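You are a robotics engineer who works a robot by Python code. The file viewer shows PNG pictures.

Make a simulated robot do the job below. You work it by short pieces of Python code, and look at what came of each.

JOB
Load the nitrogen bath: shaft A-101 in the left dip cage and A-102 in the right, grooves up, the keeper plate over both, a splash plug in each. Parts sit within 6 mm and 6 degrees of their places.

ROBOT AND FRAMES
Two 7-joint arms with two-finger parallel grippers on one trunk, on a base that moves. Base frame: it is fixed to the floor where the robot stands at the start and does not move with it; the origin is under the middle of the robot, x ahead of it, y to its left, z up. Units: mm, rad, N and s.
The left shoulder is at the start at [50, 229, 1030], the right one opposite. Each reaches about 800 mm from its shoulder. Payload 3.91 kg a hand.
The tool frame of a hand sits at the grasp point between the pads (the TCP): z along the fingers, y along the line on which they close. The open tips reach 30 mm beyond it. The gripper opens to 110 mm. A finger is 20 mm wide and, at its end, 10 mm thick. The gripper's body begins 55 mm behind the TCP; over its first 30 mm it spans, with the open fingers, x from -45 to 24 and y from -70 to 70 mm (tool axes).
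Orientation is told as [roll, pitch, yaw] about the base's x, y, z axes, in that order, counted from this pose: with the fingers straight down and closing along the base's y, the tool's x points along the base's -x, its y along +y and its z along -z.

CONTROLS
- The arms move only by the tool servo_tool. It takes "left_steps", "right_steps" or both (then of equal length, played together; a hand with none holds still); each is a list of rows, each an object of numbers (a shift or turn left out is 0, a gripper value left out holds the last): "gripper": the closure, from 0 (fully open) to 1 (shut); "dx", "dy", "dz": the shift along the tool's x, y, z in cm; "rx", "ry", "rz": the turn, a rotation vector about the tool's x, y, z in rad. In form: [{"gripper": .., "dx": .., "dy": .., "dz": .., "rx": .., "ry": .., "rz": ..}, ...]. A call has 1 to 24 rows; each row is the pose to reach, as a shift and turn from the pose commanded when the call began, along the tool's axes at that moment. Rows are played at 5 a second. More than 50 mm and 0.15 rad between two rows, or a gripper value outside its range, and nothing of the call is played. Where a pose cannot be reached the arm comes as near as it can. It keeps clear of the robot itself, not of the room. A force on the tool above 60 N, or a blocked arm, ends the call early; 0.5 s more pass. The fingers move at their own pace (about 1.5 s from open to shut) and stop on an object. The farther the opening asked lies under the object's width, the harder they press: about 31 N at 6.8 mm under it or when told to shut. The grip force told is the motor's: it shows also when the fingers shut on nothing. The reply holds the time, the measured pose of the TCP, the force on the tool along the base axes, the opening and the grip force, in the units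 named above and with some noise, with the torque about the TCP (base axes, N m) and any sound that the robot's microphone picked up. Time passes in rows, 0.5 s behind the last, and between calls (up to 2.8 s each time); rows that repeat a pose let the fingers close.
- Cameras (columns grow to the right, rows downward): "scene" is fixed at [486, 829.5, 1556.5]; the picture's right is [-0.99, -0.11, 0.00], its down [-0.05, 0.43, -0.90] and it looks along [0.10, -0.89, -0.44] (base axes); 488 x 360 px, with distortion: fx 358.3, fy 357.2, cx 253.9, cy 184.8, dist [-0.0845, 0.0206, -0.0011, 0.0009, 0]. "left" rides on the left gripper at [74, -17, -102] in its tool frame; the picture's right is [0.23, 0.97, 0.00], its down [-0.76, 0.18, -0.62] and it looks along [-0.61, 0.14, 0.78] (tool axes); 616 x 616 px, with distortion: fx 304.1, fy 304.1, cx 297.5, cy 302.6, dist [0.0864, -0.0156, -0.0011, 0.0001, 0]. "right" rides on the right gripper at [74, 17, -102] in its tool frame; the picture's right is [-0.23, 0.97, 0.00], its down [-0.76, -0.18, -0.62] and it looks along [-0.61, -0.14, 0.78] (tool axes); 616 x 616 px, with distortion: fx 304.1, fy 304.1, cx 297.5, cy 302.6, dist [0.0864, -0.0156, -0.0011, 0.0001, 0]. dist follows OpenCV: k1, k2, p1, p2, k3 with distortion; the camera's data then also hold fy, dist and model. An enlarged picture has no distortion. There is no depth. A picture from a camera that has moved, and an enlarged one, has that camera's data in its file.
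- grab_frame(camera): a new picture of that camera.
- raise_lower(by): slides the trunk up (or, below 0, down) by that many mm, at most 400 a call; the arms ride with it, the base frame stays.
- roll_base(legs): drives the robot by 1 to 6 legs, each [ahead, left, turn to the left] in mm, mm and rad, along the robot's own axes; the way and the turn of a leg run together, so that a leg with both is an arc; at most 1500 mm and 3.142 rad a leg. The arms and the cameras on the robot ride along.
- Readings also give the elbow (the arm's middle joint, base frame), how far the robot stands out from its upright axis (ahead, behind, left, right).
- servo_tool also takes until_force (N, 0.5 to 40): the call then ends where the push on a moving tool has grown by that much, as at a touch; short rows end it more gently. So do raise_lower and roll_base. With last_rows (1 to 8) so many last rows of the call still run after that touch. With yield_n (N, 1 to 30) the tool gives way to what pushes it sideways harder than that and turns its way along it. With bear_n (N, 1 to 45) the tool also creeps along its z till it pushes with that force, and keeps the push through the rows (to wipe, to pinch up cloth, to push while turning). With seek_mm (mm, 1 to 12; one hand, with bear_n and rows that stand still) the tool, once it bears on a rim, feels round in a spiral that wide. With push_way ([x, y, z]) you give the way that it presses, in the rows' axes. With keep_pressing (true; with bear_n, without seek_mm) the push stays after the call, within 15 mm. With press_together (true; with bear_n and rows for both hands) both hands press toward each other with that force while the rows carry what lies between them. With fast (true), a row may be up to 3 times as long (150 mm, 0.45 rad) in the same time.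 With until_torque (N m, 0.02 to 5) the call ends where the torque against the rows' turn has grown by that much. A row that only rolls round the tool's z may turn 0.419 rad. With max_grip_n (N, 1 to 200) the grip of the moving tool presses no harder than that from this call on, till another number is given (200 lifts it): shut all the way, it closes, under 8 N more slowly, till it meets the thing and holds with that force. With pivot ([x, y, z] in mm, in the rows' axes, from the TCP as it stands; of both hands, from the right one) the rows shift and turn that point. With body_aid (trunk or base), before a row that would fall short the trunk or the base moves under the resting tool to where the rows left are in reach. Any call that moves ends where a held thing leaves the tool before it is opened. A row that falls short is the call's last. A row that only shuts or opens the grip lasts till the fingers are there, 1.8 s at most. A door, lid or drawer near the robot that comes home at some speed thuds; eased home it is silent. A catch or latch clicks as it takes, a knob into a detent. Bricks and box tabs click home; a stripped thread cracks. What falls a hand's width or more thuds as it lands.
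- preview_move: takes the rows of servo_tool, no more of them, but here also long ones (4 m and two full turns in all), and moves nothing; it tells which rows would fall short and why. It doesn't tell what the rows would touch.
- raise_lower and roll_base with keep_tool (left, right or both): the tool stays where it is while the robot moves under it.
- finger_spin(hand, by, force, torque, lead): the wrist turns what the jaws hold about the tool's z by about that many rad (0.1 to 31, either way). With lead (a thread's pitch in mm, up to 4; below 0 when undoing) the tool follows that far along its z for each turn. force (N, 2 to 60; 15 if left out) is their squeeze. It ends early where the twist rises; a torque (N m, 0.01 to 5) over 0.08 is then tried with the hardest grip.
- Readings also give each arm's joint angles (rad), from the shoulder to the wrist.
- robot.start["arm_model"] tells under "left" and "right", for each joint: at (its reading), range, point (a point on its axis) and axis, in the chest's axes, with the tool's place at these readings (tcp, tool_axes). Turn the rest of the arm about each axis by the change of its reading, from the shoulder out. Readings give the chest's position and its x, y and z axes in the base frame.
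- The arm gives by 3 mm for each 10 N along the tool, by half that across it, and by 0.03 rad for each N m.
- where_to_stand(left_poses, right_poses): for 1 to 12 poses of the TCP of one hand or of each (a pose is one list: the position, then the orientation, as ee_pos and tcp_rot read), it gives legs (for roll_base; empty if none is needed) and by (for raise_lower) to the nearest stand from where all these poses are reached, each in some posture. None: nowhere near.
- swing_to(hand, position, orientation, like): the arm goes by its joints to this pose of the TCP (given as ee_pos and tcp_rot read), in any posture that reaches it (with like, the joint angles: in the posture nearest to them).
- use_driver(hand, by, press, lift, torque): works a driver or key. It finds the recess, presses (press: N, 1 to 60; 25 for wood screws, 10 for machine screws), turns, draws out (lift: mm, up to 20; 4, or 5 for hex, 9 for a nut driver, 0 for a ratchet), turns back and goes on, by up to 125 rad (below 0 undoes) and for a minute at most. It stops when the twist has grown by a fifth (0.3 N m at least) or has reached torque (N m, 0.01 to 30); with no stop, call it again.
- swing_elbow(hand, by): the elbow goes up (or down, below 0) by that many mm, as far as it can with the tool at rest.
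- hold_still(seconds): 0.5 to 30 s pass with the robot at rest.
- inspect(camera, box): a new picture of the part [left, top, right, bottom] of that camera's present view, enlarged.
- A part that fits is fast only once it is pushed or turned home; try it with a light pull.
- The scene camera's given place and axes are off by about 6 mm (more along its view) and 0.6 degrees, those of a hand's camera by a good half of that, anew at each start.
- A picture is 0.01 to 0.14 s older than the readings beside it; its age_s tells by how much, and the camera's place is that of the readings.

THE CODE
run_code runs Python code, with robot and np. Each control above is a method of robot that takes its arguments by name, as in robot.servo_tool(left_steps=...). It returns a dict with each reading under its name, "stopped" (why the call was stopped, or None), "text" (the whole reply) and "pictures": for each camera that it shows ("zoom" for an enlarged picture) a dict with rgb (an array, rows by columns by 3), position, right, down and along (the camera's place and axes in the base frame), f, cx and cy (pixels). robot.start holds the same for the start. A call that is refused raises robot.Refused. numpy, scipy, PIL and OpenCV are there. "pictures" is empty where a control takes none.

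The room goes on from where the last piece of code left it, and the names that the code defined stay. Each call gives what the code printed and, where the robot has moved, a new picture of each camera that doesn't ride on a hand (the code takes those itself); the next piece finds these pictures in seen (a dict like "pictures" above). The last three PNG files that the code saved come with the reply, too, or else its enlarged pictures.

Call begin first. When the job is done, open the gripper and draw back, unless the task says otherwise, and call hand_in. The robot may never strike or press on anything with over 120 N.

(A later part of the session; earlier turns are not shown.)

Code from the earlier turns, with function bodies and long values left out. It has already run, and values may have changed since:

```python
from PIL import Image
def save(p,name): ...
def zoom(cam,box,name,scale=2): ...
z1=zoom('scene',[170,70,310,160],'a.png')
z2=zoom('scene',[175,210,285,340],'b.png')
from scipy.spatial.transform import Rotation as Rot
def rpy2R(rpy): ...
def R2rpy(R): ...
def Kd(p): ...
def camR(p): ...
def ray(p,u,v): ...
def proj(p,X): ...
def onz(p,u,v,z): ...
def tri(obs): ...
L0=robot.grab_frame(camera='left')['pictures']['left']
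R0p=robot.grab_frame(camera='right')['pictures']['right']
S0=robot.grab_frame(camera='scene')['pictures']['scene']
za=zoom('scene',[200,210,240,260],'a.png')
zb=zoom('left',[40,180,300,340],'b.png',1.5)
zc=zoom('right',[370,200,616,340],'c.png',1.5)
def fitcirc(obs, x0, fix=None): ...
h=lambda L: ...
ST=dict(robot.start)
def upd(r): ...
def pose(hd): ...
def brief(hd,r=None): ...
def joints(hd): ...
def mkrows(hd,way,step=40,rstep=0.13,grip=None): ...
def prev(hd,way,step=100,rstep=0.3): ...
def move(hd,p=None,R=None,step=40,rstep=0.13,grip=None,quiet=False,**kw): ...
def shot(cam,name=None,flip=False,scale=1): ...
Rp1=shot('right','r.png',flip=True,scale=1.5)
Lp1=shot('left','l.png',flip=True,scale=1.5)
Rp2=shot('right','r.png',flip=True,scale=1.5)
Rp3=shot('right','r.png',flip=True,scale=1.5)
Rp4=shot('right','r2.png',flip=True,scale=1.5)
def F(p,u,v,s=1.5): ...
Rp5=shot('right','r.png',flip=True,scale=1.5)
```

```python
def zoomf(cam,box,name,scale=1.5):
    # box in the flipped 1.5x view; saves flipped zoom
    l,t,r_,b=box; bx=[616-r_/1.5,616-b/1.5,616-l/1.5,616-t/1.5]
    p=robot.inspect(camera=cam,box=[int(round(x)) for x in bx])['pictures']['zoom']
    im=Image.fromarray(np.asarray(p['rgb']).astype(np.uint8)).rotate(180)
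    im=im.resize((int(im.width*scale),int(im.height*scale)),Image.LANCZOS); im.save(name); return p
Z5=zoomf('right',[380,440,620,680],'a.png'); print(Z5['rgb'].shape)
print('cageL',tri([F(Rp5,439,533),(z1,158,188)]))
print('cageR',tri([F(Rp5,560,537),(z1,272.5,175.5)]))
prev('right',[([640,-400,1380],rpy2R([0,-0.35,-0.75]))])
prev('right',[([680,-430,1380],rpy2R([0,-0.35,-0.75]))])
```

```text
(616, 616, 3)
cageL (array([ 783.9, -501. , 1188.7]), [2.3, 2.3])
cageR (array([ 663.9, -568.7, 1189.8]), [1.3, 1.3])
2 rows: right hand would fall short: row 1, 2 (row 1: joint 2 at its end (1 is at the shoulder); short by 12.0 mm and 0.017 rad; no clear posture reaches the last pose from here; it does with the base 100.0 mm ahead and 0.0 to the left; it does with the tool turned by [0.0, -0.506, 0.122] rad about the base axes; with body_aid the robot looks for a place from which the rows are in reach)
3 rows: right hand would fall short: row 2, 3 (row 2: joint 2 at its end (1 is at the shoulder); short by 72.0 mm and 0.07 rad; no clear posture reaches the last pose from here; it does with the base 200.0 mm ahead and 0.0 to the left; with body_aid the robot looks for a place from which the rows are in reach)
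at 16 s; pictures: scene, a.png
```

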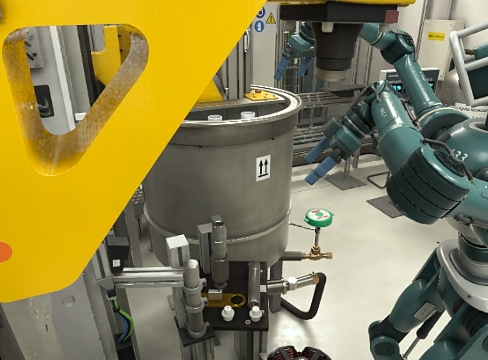

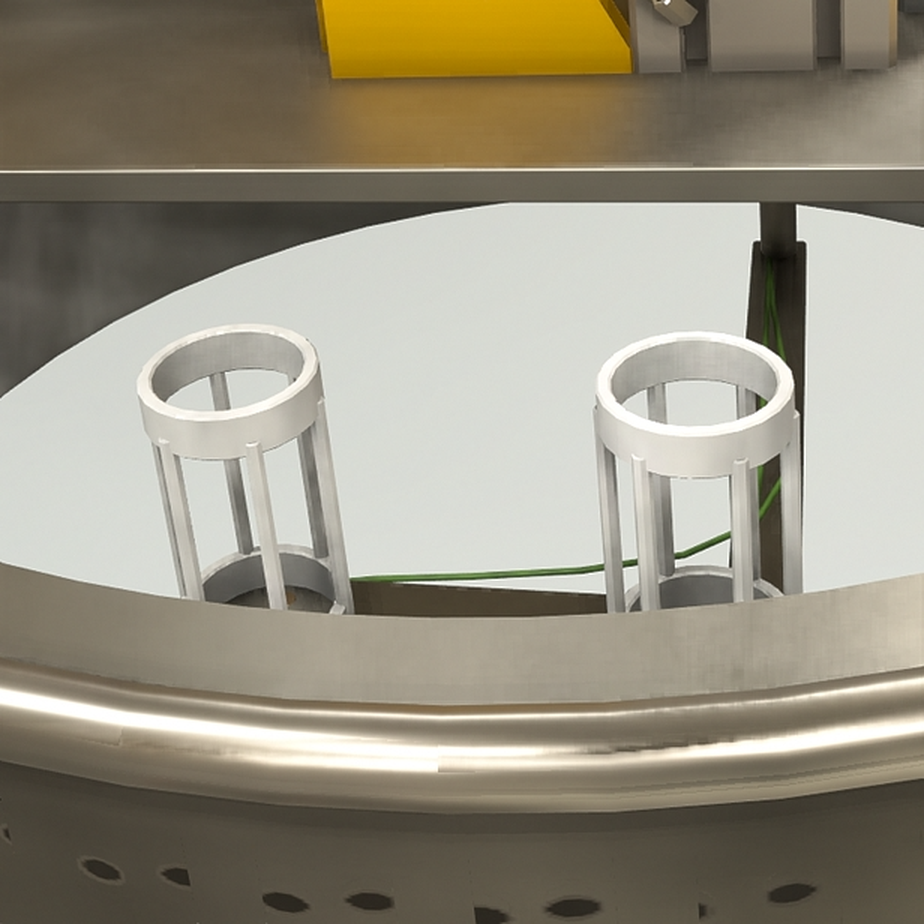

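```python
S1=seen['scene']
print('valve wheel',tri([(R0p,35,170),(S1,319,215)]))
print('valve tip',tri([(R0p,78,85),(S1,332,255)]))
print('fill elbow',tri([(R0p,180,122),(S1,318,278)]))
print('hose',tri([(R0p,160,92),(S1,312,314)]))
print('table feet',onz(R0p,325,150,0),onz(R0p,432,105,0),onz(L0,181,107,0),onz(L0,292,124,0))
print('press foot',onz(L0,318,120,0),onz(L0,525,35,0))
print(ST['stands out'])
prev('right',[([420,-300,1330],rpy2R([0,0.35,-0.2]))])
prev('left',[([430,80,1200],rpy2R([0,0.5,0]))])
```

```text
valve wheel (array([ 337.2, -634.3,  697.7]), [5.3, 5.3])
valve tip (array([ 256.8, -663.9,  453.4]), [1.7, 1.7])
fill elbow (array([ 334.7, -539.3,  406.3]), [7.9, 7.9])
hose (array([ 306.5, -715.4,  -19.9]), [11.4, 11.4])
table feet [ 545.251 -262.731    0.   ] [505.447  64.18    0.   ] [ 549.592 -273.208    0.   ] [510.919  56.96    0.   ]
press foot [482.714 132.527   0.   ] [194.22  607.729   0.   ]
[554.0, 295.0, 436.0, 461.0]
4 rows: every row is in reach
5 rows: every row is in reach
at 16 s; pictures: scene
```

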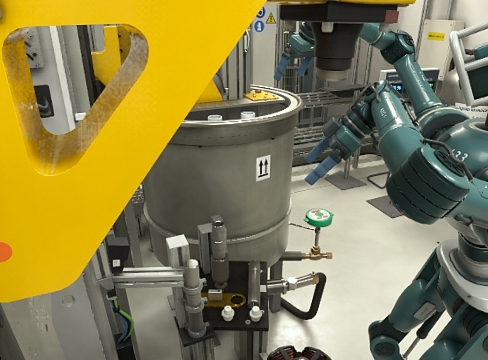

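```python
move('left',[400,0,1150],rpy2R([0,0.6,0])); joints('left')
Lp2=shot('left','l.png',flip=True,scale=1.5)
print(ST['stands out'])
```

```text
left t 18.6 pos [399.5, -0.0, 1150.6] rot [0.004, 0.604, -0.008] F [-0.1, 0.2, 0.4] T [0.01, 0.0, 0.02] w 110.0 gf 0.1 stop None
   err mm 0.8 rad 0.011
    ["left joints allow a turn about the tool's z of: [4.189, -2.094]"]
left q [1.707, 0.154, -1.518, 1.25, 2.246, -1.927, 1.236] elbow [354.2, 257.9, 1272.5] chest [-0.9, 0.0, 1227.6] base [0.6, -3.9, 0.003]
[563.0, 295.0, 318.0, 461.0]
at 19 s; pictures: scene, l.png
```

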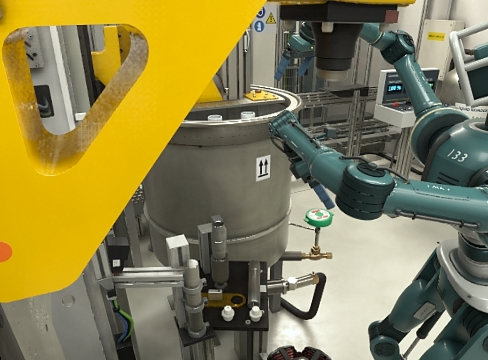

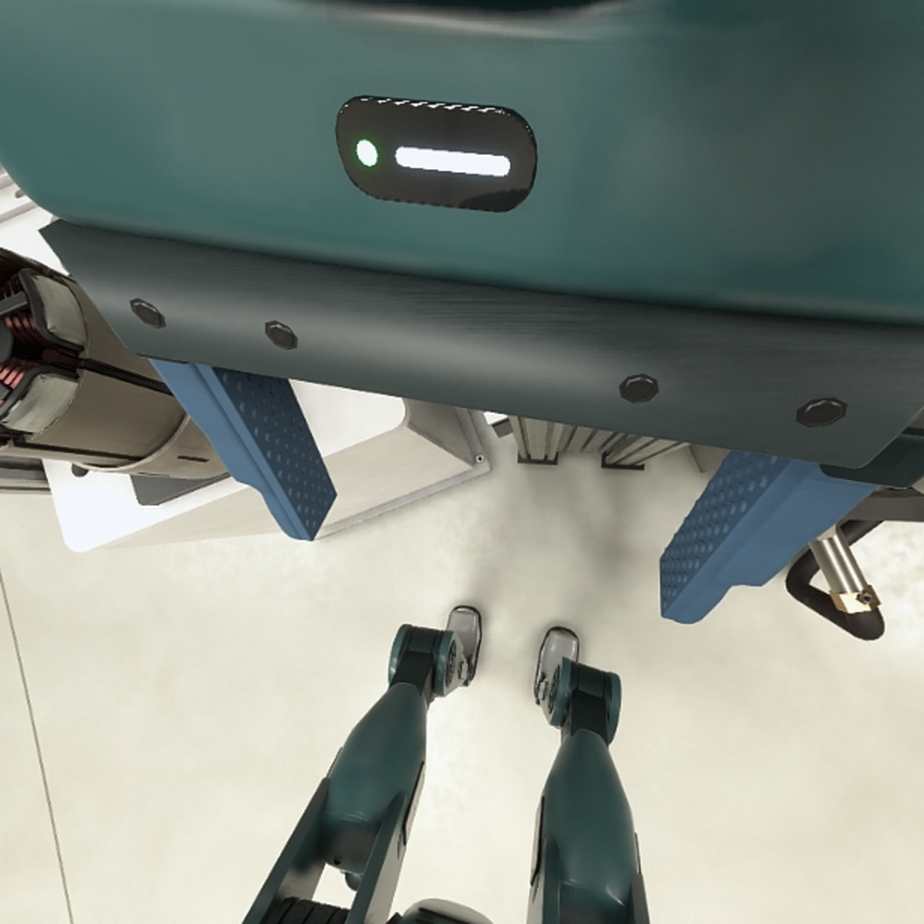

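```python
S2=seen['scene']
print('knee L',tri([F(Lp2,400,650),(S2,385,337)]))
print('toes',onz(*F(Lp2,465,606),0),onz(*F(Lp2,560,628),0))
print('fill elbow',tri([(R0p,180,122),F(Lp2,855,598)]), 'hose',tri([(R0p,160,92),F(Lp2,868,628)]))
print('housing top',tri([F(Lp2,0,335),(S2,300,358)]))
AM=robot.start['arm_model']
def fk(hd,q,chest=None,yaw=None,full=False):
    m=AM[hd]; R=np.eye(3); t=np.zeros(3); pts=[];axs=[]
    for i in range(7):
        a=np.array(m['axis'][i]);p=np.array(m['point'][i])
        pts.append(R@p+t);axs.append(R@a)
        Ri=Rot.from_rotvec(a*(q[i]-m['at'][i])).as_matrix(); ti=p-Ri@p
        t=R@ti+t; R=R@Ri
    P=R@np.array(m['tcp'])+t; RR=R@np.array(m['tool_axes']).T
    if chest is None: chest=np.array(ST['chest position']); C=np.array(ST['chest axes']).T
    else: C=Rot.from_euler('z',yaw).as_matrix()
    if full: return C@P+chest,C@RR,np.array(pts)@C.T+chest,np.array(axs)@C.T
    return C@P+chest,C@RR
for hd in('left','right'):
    P,RR=fk(hd,ST[hd+'_joint angles']); print(hd,P,R2rpy(RR),ST[hd+'_ee_pos'],ST[hd+'_tcp_rot'])
def ik(hd,p,R,q0,chest=None,yaw=0,n=80):
    rg=np.array(AM[hd]['range']); q=np.array(q0,float); mid=rg.mean(1); half=(rg[:,1]-rg[:,0])/2
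    for it in range(n):
        P,RR,pts,ax=fk(hd,q,chest,yaw,True)
        e=np.r_[(np.array(p)-P)/300,Rot.from_matrix(R@RR.T).as_rotvec()]
        J=np.vstack([np.cross(ax,P-pts).T/300,ax.T])
        Jp=J.T@np.linalg.inv(J@J.T+1e-3*np.eye(6))
        g=-((q-mid)/half)**7*0.3*(it<n-15)
        dq=Jp@e+(np.eye(7)-Jp@J)@g
        dq*=min(1,0.4/max(1e-9,np.abs(dq).max())); q=np.clip(q+dq,rg[:,0],rg[:,1])
    P,RR,pts,ax=fk(hd,q,chest,yaw,True)
    err=np.linalg.norm(P-p)+300*np.linalg.norm(Rot.from_matrix(R@RR.T).as_rotvec())
    return q,err,np.minimum(q-rg[:,0],rg[:,1]-q).min(),pts[3]
prev('left',[([450,-20,1000],rpy2R([0,0,0]))])
```

```text
knee L (array([205. , 108.6, 751.5]), [4.7, 4.7])
toes [ 94.428 130.135   0.   ] [  93.245 -129.992   -0.   ]
fill elbow (array([ 344.9, -545.6,  398.6]), [2.3, 2.3]) hose (array([ 299.3, -553.6,  417.8]), [7.1, 7.1])
housing top (array([450.1, 380.6, 984.7]), [0.1, 0.1])
left [ 399.035    0.228 1149.85 ] [ 0.     0.604 -0.006] [399.5, -0.0, 1150.6] [0.004, 0.604, -0.008]
right [ 497.959 -300.068 1400.175] [-0.006 -0.507 -0.598] [498.8, -300.6, 1400.8] [-0.005, -0.506, -0.596]
3 rows: every row is in reach
at 19 s; pictures: scene
```

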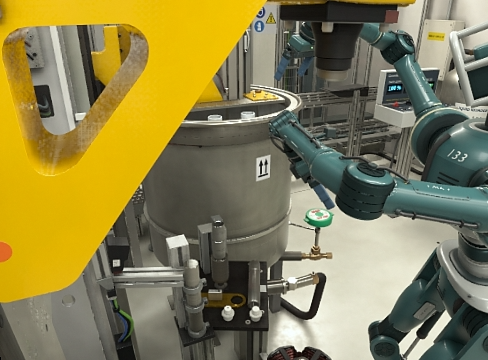

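```python
move('left',[555,-40,1100],rpy2R([0,0.0,-0.2])); joints('left')
Lp3=shot('left','l.png',flip=True,scale=1.5)
for i in range(3):
    p=shot('left'); print(p['position'],p['along'],p['right'])
```

```text
left t 20.1 pos [552.8, -37.0, 1100.1] rot [0.001, -0.001, -0.196] F [-0.3, -0.5, -0.1] T [0.03, -0.01, 0.0] w 110.0 gf 0.1 stop None
   err mm 3.7 rad 0.004
    ["left joints allow a turn about the tool's z of: [3.665, -2.269]"]
left q [1.742, -0.073, -1.686, 0.845, 1.78, -1.588, 0.716] elbow [354.1, 184.9, 1281.4] chest [-0.2, 0.1, 1232.0] base [0.6, -3.9, 0.003]
[ 477.1  -40.7 1202.5] [ 0.625  0.024 -0.78 ] [-0.036  0.999  0.001]
[ 477.1  -40.7 1202.5] [ 0.625  0.024 -0.78 ] [-0.036  0.999  0.001]
[ 477.1  -40.7 1202.5] [ 0.625  0.024 -0.78 ] [-0.036  0.999  0.001]
at 20 s; pictures: scene, l.png
```

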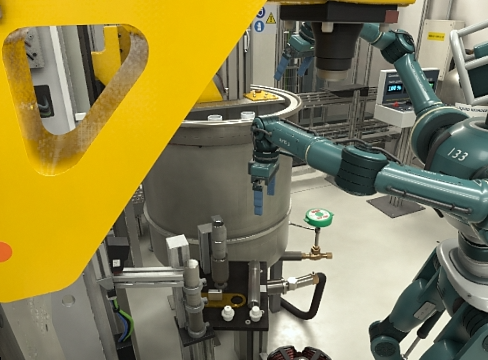

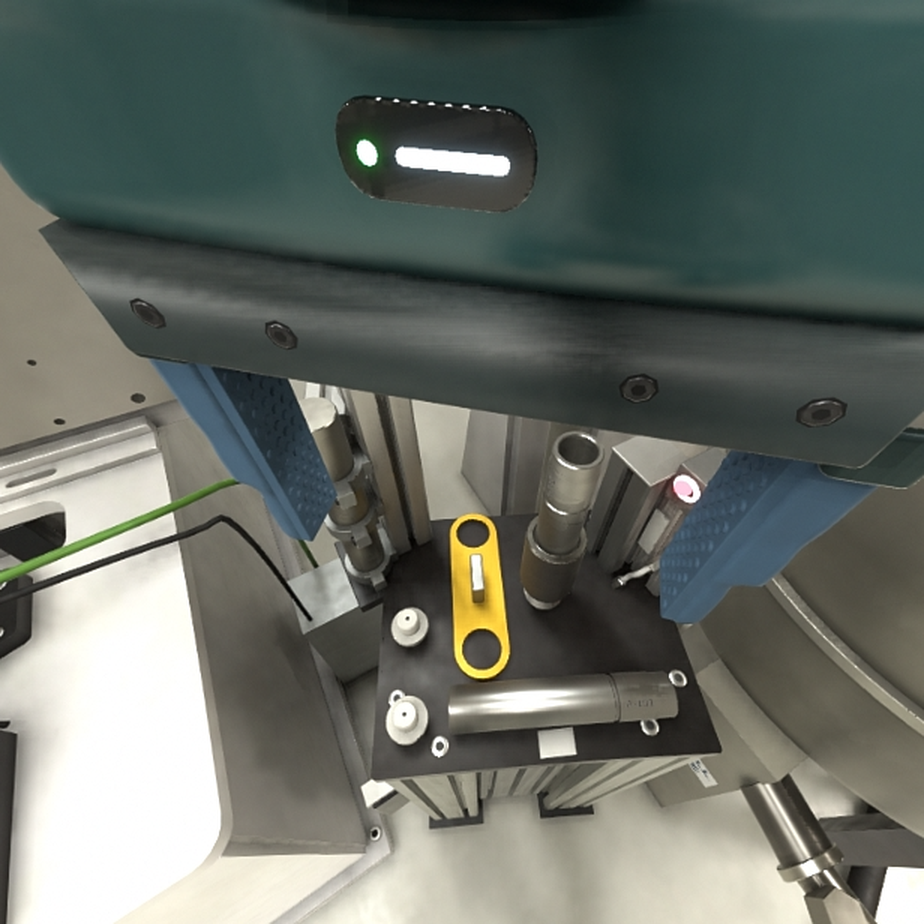

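```python
ZL3=zoomf('left',[360,420,740,800],'a.png')
ZL3b=zoomf('left',[500,660,700,780],'b.png')
ZL3c=zoomf('left',[370,500,570,700],'c.png')
```

```text
at 20 s; pictures: a.png, b.png, c.png
```

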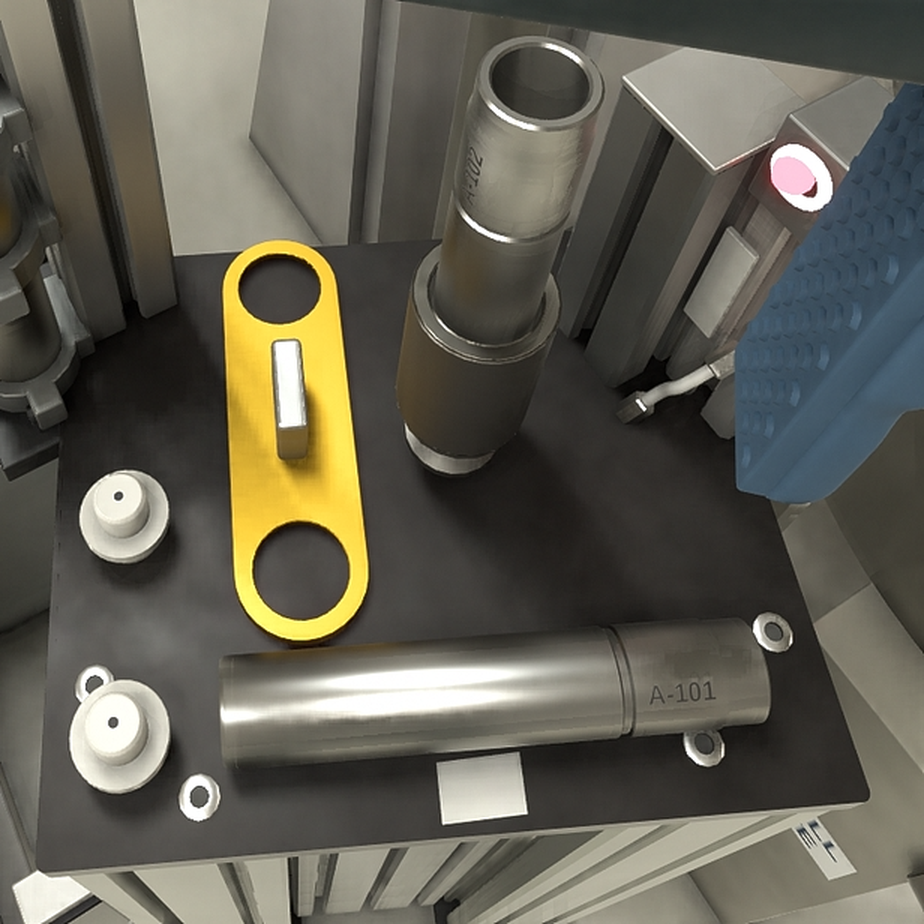

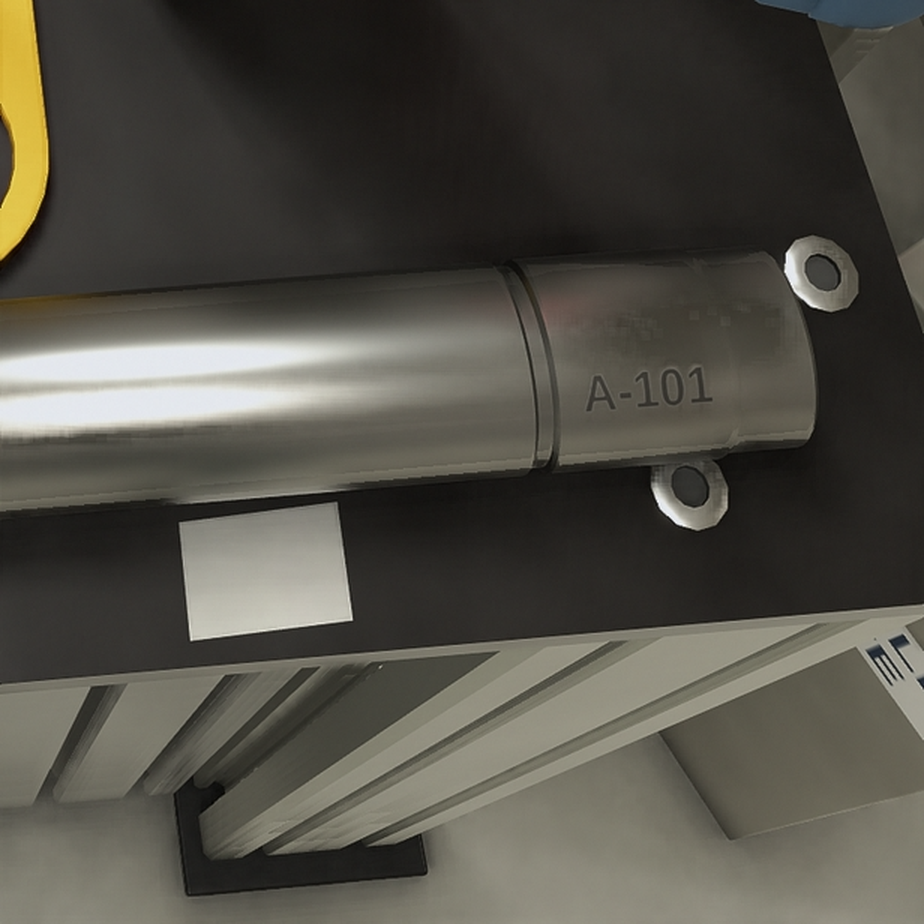

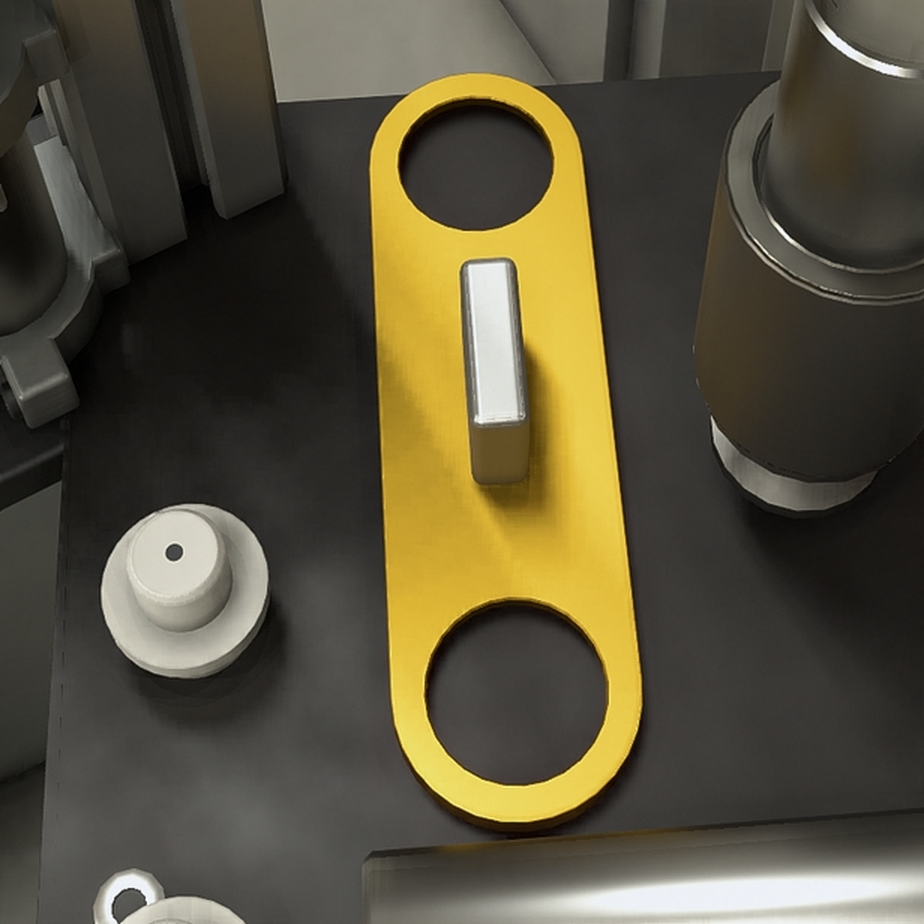

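```python
def G(p,u,v,s=1.5): return (p,615.5-(u+.5)/s,615.5-(v+.5)/s)
F=lambda p,u,v,s=1.5:(p,615.0-((u+.5)/s-.5),615.0-((v+.5)/s-.5))
def N(p,u,v,s=1.5): return (p,(u+.5)/s-.5,(v+.5)/s-.5)
print('plug near',tri([F(ZL3,113,722),N(zb,757,474),N(zc,886,364)]))
print('plug far',tri([F(ZL3,118,496),N(zb,749,649),N(zc,833,562)]))
print('bolt1',tri([F(ZL3,199,797),N(zb,698,363),N(zc,713,279)]))
print('bolt2',tri([F(ZL3,705,746),N(zb,158,312),N(zc,129,452)]))
print('A102 top',tri([F(ZL3,541,83),F(Rp4,805,707),F(Rp2,680,876),F(Rp1,233,748)]))
zt=692
print('table corners',onz(*F(ZL3,37,868),zt),onz(*F(ZL3,868,796),zt))
k1=onz(*F(ZL3c,517,692),zt+4);k2=onz(*F(ZL3c,476,164),zt+4);print('keeper holes',k1,k2,np.linalg.norm(k1-k2))
print('hole dia',np.linalg.norm(onz(*F(ZL3c,425,692),zt+4)-onz(*F(ZL3c,610,692),zt+4)),np.linalg.norm(onz(*F(ZL3c,398,164),zt+4)-onz(*F(ZL3c,555,164),zt+4)))
print('plate width',np.linalg.norm(onz(*F(ZL3c,391,692),zt+4)-onz(*F(ZL3c,642,692),zt+4)))
print('tab base',onz(*F(ZL3c,502,484),zt+4),'tab top',[onz(*F(ZL3c,u,v),zt+40) for u,v in((470,424),(528,424),(460,260),(516,260))])
zs=zt+20
a=[onz(*F(ZL3,u,v),zs) for u,v in((221,656),(226,766),(610,628),(622,738),(742,620),(765,722))];print(np.array(a))
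print('shaft dia',np.linalg.norm(a[0]-a[1]),np.linalg.norm(a[2]-a[3]),np.linalg.norm(a[4]-a[5]))
for z in (950,):
    print('A102 outer/inner',np.linalg.norm(onz(*F(ZL3,478,78),z)-onz(*F(ZL3,604,88),z)),np.linalg.norm(onz(*F(ZL3,492,79),z)-onz(*F(ZL3,589,87),z)))
print('plug flange',np.linalg.norm(onz(*F(ZL3c,101,592),zt+28)-onz(*F(ZL3c,269,592),zt+28)),'knob',np.linalg.norm(onz(*F(ZL3c,127,556),zt+50)-onz(*F(ZL3c,222,556),zt+50)))
print('cage',fitcirc([(Z5,[F(Z5,u,v)[1:] for u,v in((610,385),(625,355),(695,338),(765,355),(782,385),(760,415),(695,428),(630,412))])],[664,-569,1190,24],fix={2:1190}))
print('cage out',np.linalg.norm(onz(*F(Z5,596,385),1190)-onz(*F(Z5,794,385),1190)))
```

```text
plug near (array([563. ,  28.3, 745.8]), [1.8, 0.9, 2.6])
plug far (array([646.3,  37.2, 746.3]), [1.7, 0.7, 2.4])
bolt1 (array([546.6,  -1.6, 702.4]), [1.9, 1.0, 2.8])
bolt2 (array([ 571.6, -198.6,  702.8]), [1.8, 1.0, 2.3])
A102 top (array([ 702.4, -106.5,  947.1]), [0.9, 2.4, 1.2, 2.3])
table corners [523.959  57.506 692.   ] [ 559.348 -264.269  692.   ]
keeper holes [636.778 -39.333 696.   ] [778.323 -23.848 696.   ] 142.38964373864005
hole dia 43.15929733166976 43.19878101356619
plate width 58.556738551920844
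tab base [687.081 -34.117 696.   ] tab top [array([686.532, -26.575, 732.   ]), array([687.016, -40.188, 732.   ]), array([729.404, -22.231, 732.   ]), array([729.895, -36.084, 732.   ])]
[[ 596.606   -8.082  712.   ]
 [ 557.419  -12.895  712.   ]
 [ 613.026 -166.788  712.   ]
 [ 572.516 -165.744  712.   ]
 [ 618.11  -221.547  712.   ]
 [ 580.16  -222.423  712.   ]]
shaft dia 39.4812325400808 40.52317844070696 37.9604041632034
A102 outer/inner 36.87815471758016 28.38769561895311
plug flange 38.45921146686098 knob 20.98052145564593
cage (array([ 664.1, -567.8, 1190. ,   23.6]), np.float64(0.5))
cage out 53.71384284546048
at 20 s; pictures: none, as the robot has not moved
```

```python
print('knee R',tri([F(Lp2,612,705),(S2,380,335)]))
move('left',[400,150,1200],rpy2R([0,-0.6,-0.4])); joints('left')
def toolR(a,yaw,flip=False):
    # tool z points a below the horizontal, heading yaw; camera below/behind unless flip
    R=rpy2R([0,-(np.pi/2-a),yaw])
    return R@Rot.from_euler('z',np.pi).as_matrix() if flip else R
CL=np.array([784.5,-500.5,1189.]);CR=np.array([663.5,-569,1189.])
d2r=np.pi/180
q0=np.array(ST['right_joint angles'])
for stand in ([200,-200,0],[220,-230,0],[220,-230,0.25],[260,-230,0.1]):
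    ch=np.array([stand[0],stand[1],1280.]);print(stand)
    for nm,p,R in [('L hi60',CL+[0,0,250],toolR(60*d2r,-0.2)),('L lo60',CL+[0,0,80],toolR(60*d2r,-0.2)),('R hi60',CR+[0,0,250],toolR(60*d2r,-0.3)),('L hi90',CL+[0,0,250],toolR(90*d2r,-0.2)),('K hi',(CL+CR)/2+[0,0,150],toolR(90*d2r,0.515)),('K lo',(CL+CR)/2+[0,0,25],toolR(90*d2r,0.515)),('plugL',CL+[0,0,170],toolR(90*d2r,0))]:
        q,e,m,el=ik('right',p,R,q0,ch,stand[2]); print('  ',nm,q.round(2),round(e,1),round(m,2),el.round())
```

```text
knee R (array([  96.3, -195.4,  425.6]), [5.4, 5.4])
left t 22.1 pos [400.6, 146.9, 1198.4] rot [-0.006, -0.605, -0.396] F [0.1, -0.6, 0.7] T [-0.01, 0.02, 0.0] w 110.0 gf 0.1 stop None
   err mm 3.5 rad 0.007
    ["left joints allow a turn about the tool's z of: [4.014, -1.92]"]
left q [2.035, 0.983, -1.569, 2.307, 1.531, -1.33, 0.986] elbow [218.2, 475.4, 1310.9] chest [0.8, 0.5, 1228.2] base [0.6, -3.9, 0.003]
[200, -200, 0]
   L hi60 [-0.76  2.57  1.19  1.04  1.8  -1.56  0.58] 0.0 0.0 [ 441. -582. 1471.]
   L lo60 [-0.79  2.4   0.89  1.52  1.73 -1.16  0.86] 0.0 0.17 [ 429. -628. 1438.]
   R hi60 [-0.3   2.27  0.84  1.52  1.91 -1.57  0.72] 0.0 0.29 [ 325. -656. 1478.]
   L hi90 [-0.89  2.57  1.14  0.46  1.99 -2.01  0.32] 221.2 0.0 [ 465. -583. 1443.]
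   K hi [-0.78  2.5   0.94  1.07  2.15 -1.79 -0.23] 0.0 0.07 [ 440. -602. 1455.]
   K lo [-0.86  2.39  0.81  1.35  2.11 -1.47 -0.14] 0.0 0.17 [ 439. -629. 1423.]
   plugL [-1.01  2.57  1.23  0.6   1.96 -1.93  0.18] 142.1 0.0 [ 482. -582. 1419.]
[220, -230, 0]
   L hi60 [-0.72  2.56  1.2   1.16  1.81 -1.57  0.7 ] 0.0 0.01 [ 453. -614. 1477.]
   L lo60 [-0.78  2.4   0.92  1.62  1.7  -1.19  0.97] 0.0 0.16 [ 447. -656. 1443.]
   R hi60 [-0.26  2.28  0.85  1.62  1.94 -1.59  0.82] 0.0 0.28 [ 337. -684. 1483.]
   L hi90 [-0.89  2.57  1.21  0.48  2.01 -2.01  0.39] 232.9 0.0 [ 485. -612. 1444.]
   K hi [-0.74  2.48  0.96  1.22  2.17 -1.76 -0.1 ] 0.0 0.09 [ 450. -637. 1461.]
   K lo [-0.83  2.38  0.83  1.48  2.1  -1.45 -0.02] 0.0 0.18 [ 452. -662. 1429.]
   plugL [-0.97  2.57  1.24  0.8   2.   -1.91  0.34] 101.7 0.0 [ 496. -612. 1429.]
[220, -230, 0.25]
   L hi60 [-0.34  2.3   0.81  1.41  1.85 -1.59  0.77] 0.0 0.27 [ 463. -633. 1479.]
   L lo60 [-0.36  2.09  0.55  1.85  1.63 -1.27  1.03] 0.0 0.47 [ 462. -676. 1427.]
   R hi60 [ 0.32  2.23  0.29  1.76  1.98 -1.63  0.81] 0.0 0.33 [ 344. -684. 1471.]
   L hi90 [-0.61  2.55  0.78  0.77  2.21 -2.01  0.46] 3.1 0.0 [ 523. -554. 1490.]
   K hi [-0.28  2.24  0.48  1.47  2.2  -1.74 -0.05] 0.0 0.27 [ 454. -651. 1467.]
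   K lo [-0.36  2.08  0.39  1.72  2.03 -1.49  0.05] 0.0 0.49 [ 462. -681. 1420.]
   plugL [-0.59  2.38  0.74  1.14  2.18 -1.81  0.41] 0.0 0.18 [ 513. -601. 1467.]
[260, -230, 0.1]
   L hi60 [-0.47  2.37  1.    1.45  1.87 -1.58  0.81] 0.0 0.19 [ 468. -644. 1484.]
   L lo60 [-0.53  2.21  0.74  1.88  1.66 -1.23  1.08] 0.0 0.36 [ 467. -682. 1442.]
   R hi60 [ 0.14  2.23  0.53  1.79  2.02 -1.62  0.84] 0.0 0.34 [ 345. -692. 1477.]
   L hi90 [-0.69  2.57  1.02  0.85  2.16 -2.01  0.55] 36.0 0.0 [ 527. -589. 1481.]
   K hi [-0.44  2.3   0.72  1.51  2.22 -1.73 -0.01] 0.0 0.27 [ 459. -664. 1469.]
   K lo [-0.55  2.17  0.61  1.76  2.06 -1.45  0.09] 0.0 0.39 [ 467. -689. 1429.]
   plugL [-0.69  2.47  0.93  1.19  2.18 -1.81  0.47] 0.0 0.1 [ 519. -616. 1468.]
at 22 s; pictures: scene
```

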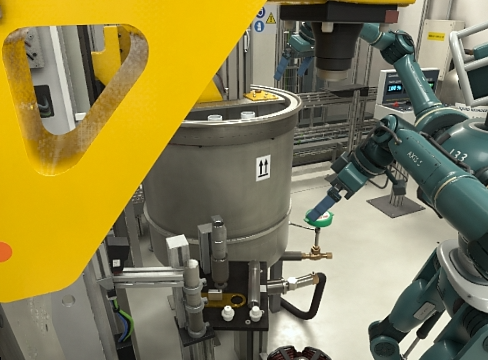

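```python
move('right',[480,-330,1420],rpy2R([0,-1.25,-0.6])); joints('right')
Rp6=shot('right','r.png',flip=True,scale=1.5)
```

```text
right t 23.8 pos [480.3, -330.1, 1421.3] rot [-0.006, -1.252, -0.595] F [0.1, 0.2, -0.2] T [-0.03, -0.02, 0.01] w 110.2 gf 0.1 stop None
   err mm 1.3 rad 0.003
    ["right joints allow a turn about the tool's z of: [1.571, -4.538]"]
right q [-0.243, 2.356, 0.803, 1.944, 1.192, -1.449, 1.47] elbow [119.8, -438.8, 1449.6] chest [0.3, -0.5, 1228.8] base [0.6, -3.9, 0.003]
at 24 s; pictures: scene, r.png
```

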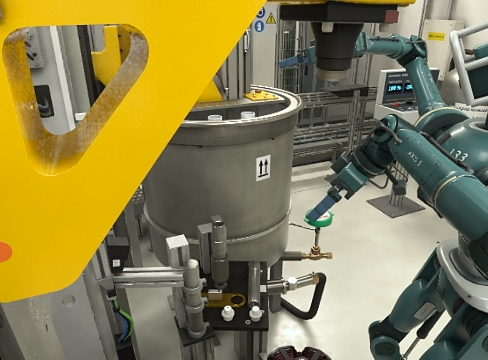

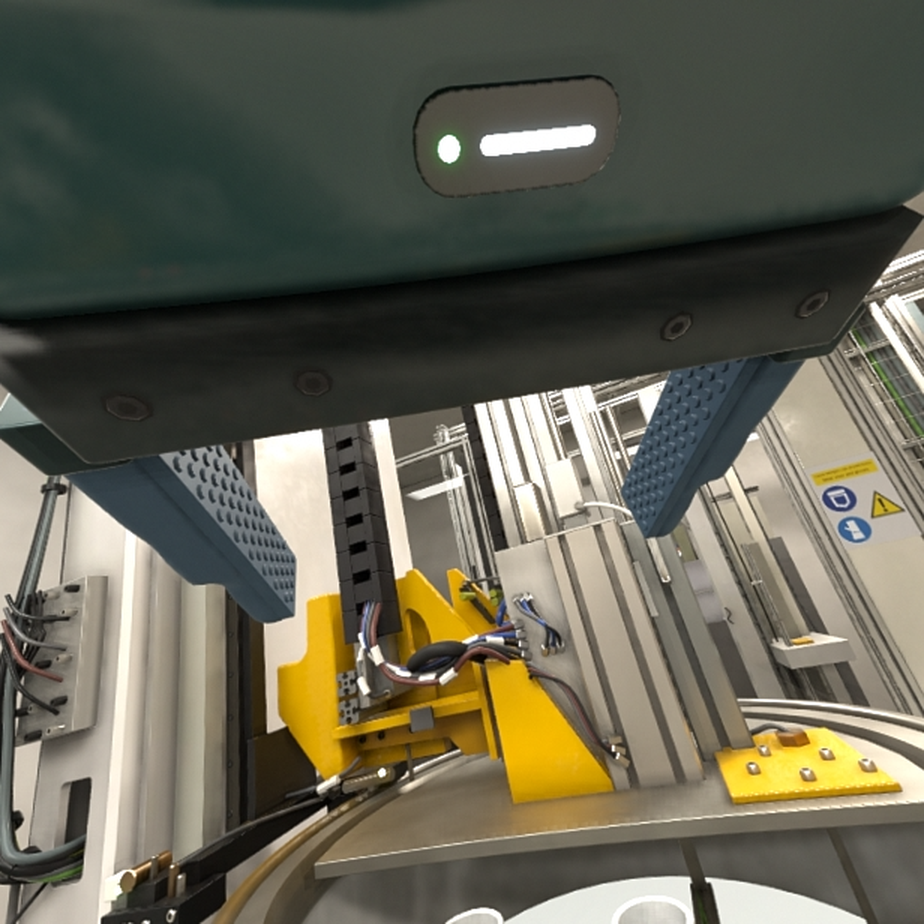

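```python
print('gusset',tri([F(Rp5,463,459),F(Rp6,512,803)]),tri([F(Rp5,544,458),F(Rp6,614,791),(z1,185,131)]))
print('bridge left',tri([F(Rp5,313,483),F(Rp6,315,868)]))
print('yellow plate corner',tri([F(Rp5,744,471),F(Rp6,902,789),(z1,380,122)]))
move('right',[420,-300,1380],rpy2R([0,-0.7,-0.6]),quiet=True)
r=upd(robot.raise_lower(by=45)); 
r=upd(robot.roll_base(legs=[[120,-120,0],[0,0,0.3]])); print(r['text'])
```

```text
gusset (array([ 902.9, -660.3, 1197.7]), [0.7, 0.7]) (array([ 793.9, -717.3, 1202.2]), [2.3, 2.3, 4.0])
bridge left (array([1059.8, -488.4, 1187.2]), [0.7, 0.7])
yellow plate corner (array([ 551.4, -767.8, 1211.9]), [2.7, 3.1, 1.0])
    ["right joints allow a turn about the tool's z of: [1.745, -4.363]"]
time_s: 29.1
left_ee_pos: [461.6, 139.7, 1243.9]
left_tcp_rot: [-0.004, -0.602, -0.096]
left_ft_force: [0.4, 0.4, 0.0]
left_ft_torque: [0.01, 0.0, 0.04]
left_grip_width: 110.0
left_grip_force: 0.1
left_joint angles: [2.039, 0.984, -1.573, 2.307, 1.532, -1.328, 0.986]
left_elbow: [189.8, 398.0, 1361.0]
right_ee_pos: [612.1, -283.4, 1423.5]
right_tcp_rot: [-0.001, -0.694, -0.297]
right_ft_force: [0.0, 0.8, -0.3]
right_ft_torque: [-0.03, -0.01, -0.02]
right_grip_width: 110.2
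right_grip_force: 0.1
right_joint angles: [-0.255, 2.34, 0.937, 1.84, 1.77, -1.662, 1.335]
right_elbow: [362.9, -506.9, 1489.6]
trunk travel left (down, up): [-493.0, 10.0]
robot x, y, heading: [121.7, -120.8, 0.299]
stands out: [479.0, 295.0, 534.0, 514.0]
chest position: [122.8, -120.3, 1273.8]
chest axes: [[0.9557, 0.2945, 0.0], [-0.2945, 0.9557, 0.0003], [0.0001, -0.0003, 1.0]]
at 29 s; pictures: scene
```

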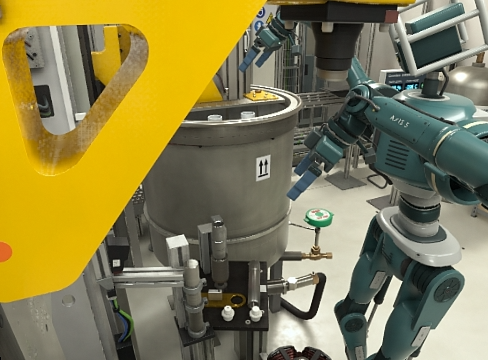

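```python
def basepose():
    c=np.array(ST['chest position']); ax=ST['chest axes'][0]; return c[0],c[1],np.arctan2(ax[1],ax[0])
def stand(x,y,h=None):
    bx,by,bh=basepose(); d=np.array([x-bx,y-by]); a=d[0]*np.cos(bh)+d[1]*np.sin(bh); l=-d[0]*np.sin(bh)+d[1]*np.cos(bh)
    legs=[]
    if np.hypot(a,l)>3: legs.append([float(a),float(l),0.])
    if h is not None and abs(h-bh)>0.02: legs.append([0.,0.,float(h-bh)])
    r=upd(robot.roll_base(legs=legs)); print('stand',np.round(basepose(),3),r['stopped'],extra(r)); return r
def extra(r): return [l for l in r['text'].split('\n') if not any(l.startswith(k) for k in ('time_s','left_','right_','trunk travel','robot x','stands out','chest ','right joints allow','left joints allow'))]
def trunk(z):
    while abs(z-ST['chest position'][2])>4:
        r=upd(robot.raise_lower(by=float(np.clip(z-ST['chest position'][2],-400,400))))
        if r['stopped']: print(r['text']); break
    print('trunk',ST['chest position'],extra(r) if 'r' in dir() else '')
stand(230,-220); brief('right'); brief('left')
move('right',[690,-490,1330],rpy2R([0,-0.15,-0.55])); joints('right')
Rp7=shot('right','r.png',flip=True,scale=1.5)
```

```text
stand [ 229.4   -219.9      0.299] None []
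right t 31.0 pos [719.6, -385.4, 1425.7] rot [-0.001, -0.694, -0.297] F [0.8, -0.4, 0.4] T [-0.02, 0.01, 0.02] w 110.2 gf 0.0 stop None
left t 31.0 pos [569.1, 39.2, 1243.4] rot [-0.004, -0.602, -0.096] F [0.4, 0.4, -0.3] T [0.01, 0.0, 0.0] w 110.0 gf 0.1 stop None
right t 32.5 pos [689.5, -488.5, 1328.5] rot [-0.001, -0.15, -0.551] F [0.5, 0.3, 1.3] T [0.0, -0.03, -0.01] w 110.2 gf 0.0 stop None
   err mm 2.2 rad 0.002
    ["right joints allow a turn about the tool's z of: [1.92, -4.363]"]
right q [-0.15, 2.039, 0.646, 1.824, 2.009, -1.831, 1.34] elbow [464.7, -673.8, 1417.6] chest [230.7, -220.7, 1273.5] base [229.2, -219.9, 0.299]
at 32 s; pictures: scene, r.png
```

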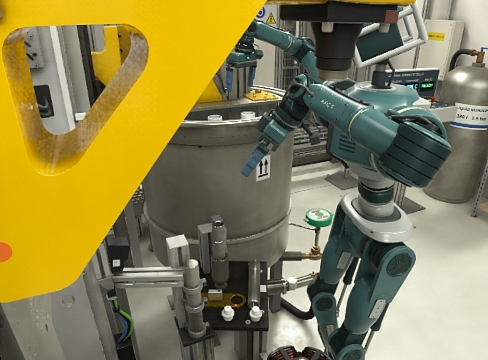

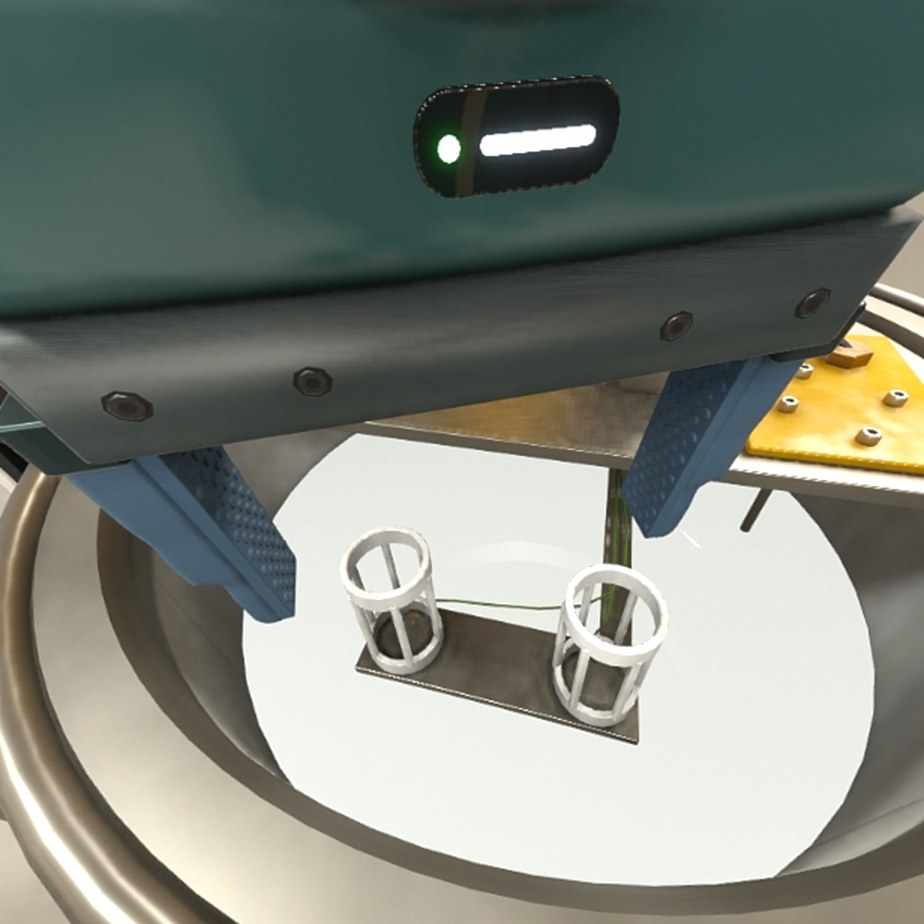

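```python
Z7=zoomf('right',[330,470,680,820],'a.png')
Z7a=zoomf('right',[320,515,490,685],'b.png')
Z7b=zoomf('right',[515,555,715,755],'c.png')
```

```text
at 32 s; pictures: a.png, b.png, c.png
```

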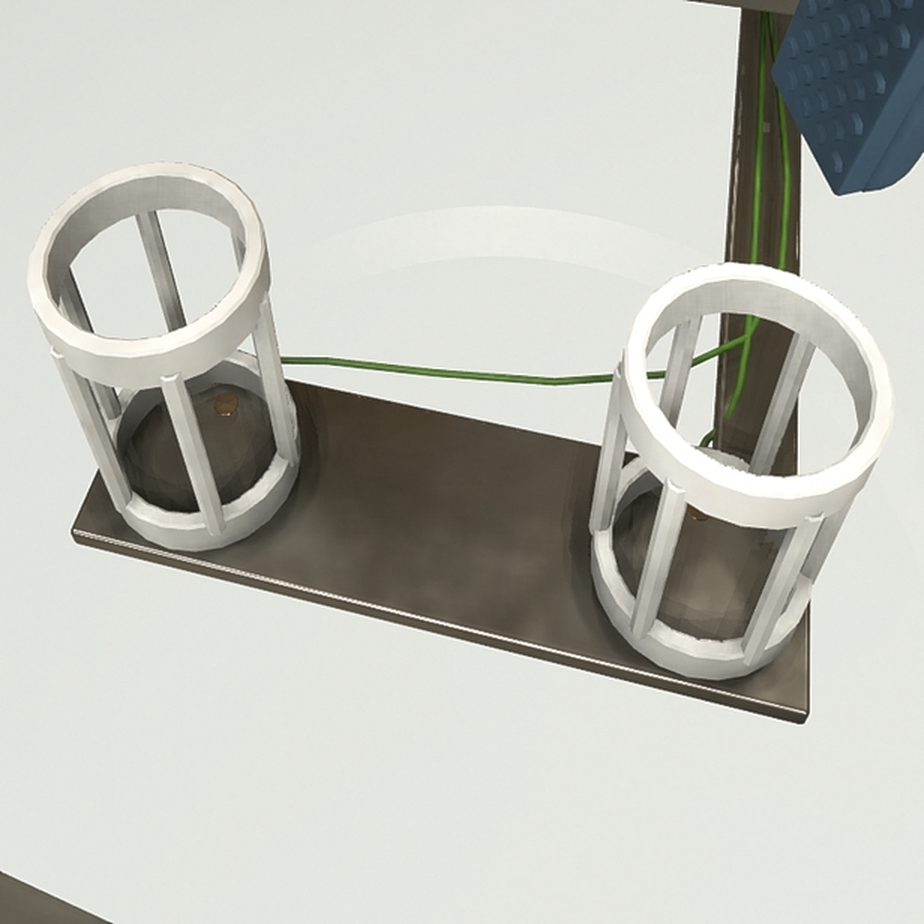

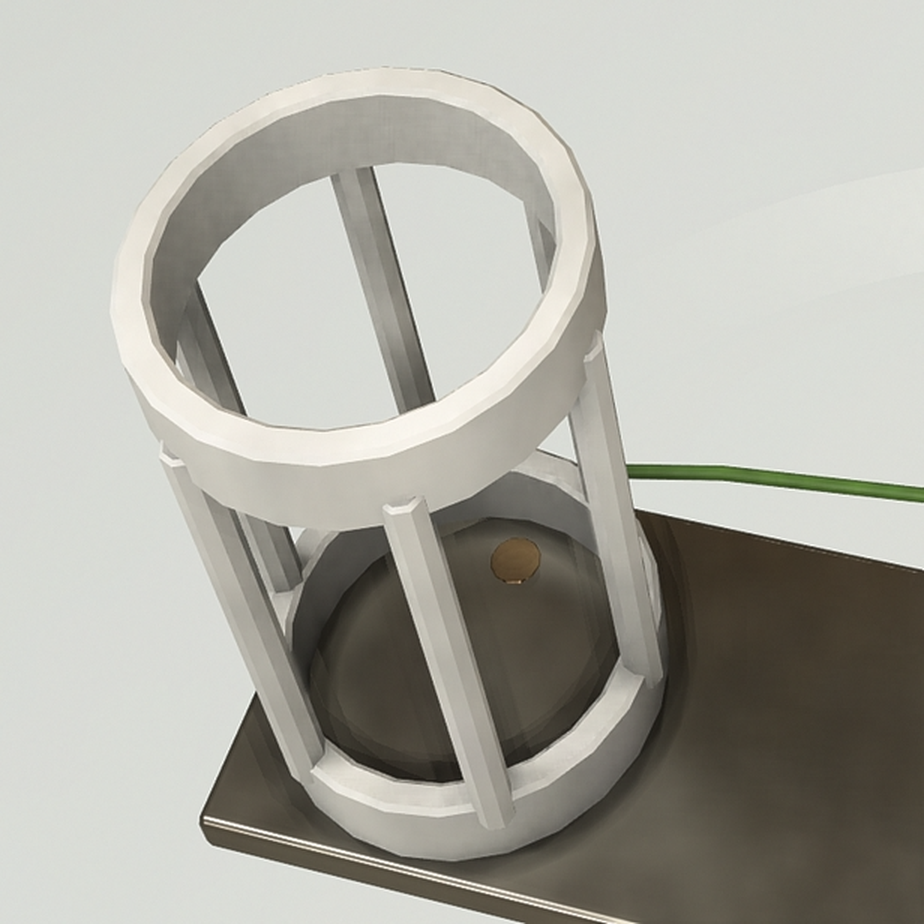

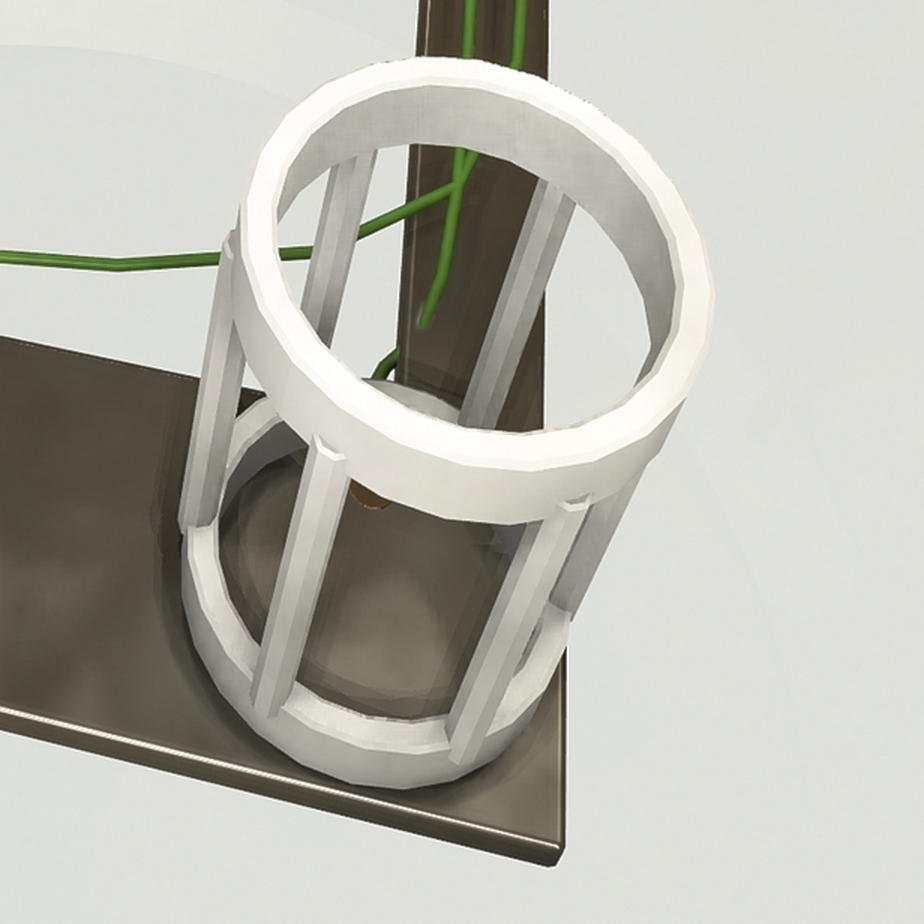

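```python
def zoomat(cam,X,half,name=None,flip=True,scale=1.5):
    p=shot(cam); u,v=proj(p,X); W=p['rgb'].shape[1];H=p['rgb'].shape[0]
    hv=half*H/W
    u=float(np.clip(u,half,W-half)); v=float(np.clip(v,hv,H-hv))
    z=robot.inspect(camera=cam,box=[int(round(u-half)),int(round(v-hv)),int(round(u+half)),int(round(v+hv))])['pictures']['zoom']
    z['cam']=cam
    if name:
        im=Image.fromarray(np.asarray(z['rgb']).astype(np.uint8))
        if flip and cam!='scene': im=im.rotate(180)
        if cam=='scene': scale=2
        im=im.resize((int(im.width*scale),int(im.height*scale)),Image.LANCZOS); im.save(name)
    return z
def settle(s=0.5): return upd(robot.hold_still(seconds=s))
CM=(CL+CR)/2
V={}
for nm,p,rpy in [('a',[740,-490,1300],[0,0.0,-1.3]),('b',[720,-540,1310],[0,0.1,0.4]),('c',[690,-490,1290],[0,-0.35,-0.9])]:
    move('right',p,rpy2R(rpy),quiet=True); settle()
    V[nm]=zoomat('right',CM-[0,0,45],130,nm+'.png'); joints('right')
```

```text
["right joints allow a turn about the tool's z of: [1.396, -5.061]"]
right q [-0.305, 2.155, 0.534, 1.593, 2.138, -1.702, 1.908] elbow [486.0, -645.5, 1437.8] chest [230.7, -220.7, 1273.5] base [229.2, -219.9, 0.299]
    ["right joints allow a turn about the tool's z of: [3.142, -3.142]"]
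right q [-0.183, 2.147, 0.382, 1.541, 2.143, -1.824, 0.084] elbow [466.4, -652.2, 1441.7] chest [230.7, -220.7, 1273.6] base [229.2, -219.9, 0.299]
    ["right joints allow a turn about the tool's z of: [1.396, -4.712]"]
right q [0.033, 2.307, 0.225, 2.011, 1.99, -1.503, 1.695] elbow [425.1, -636.4, 1487.4] chest [230.7, -220.7, 1273.5] base [229.2, -219.9, 0.299]
at 41 s; pictures: scene, a.png, b.png, c.png
```

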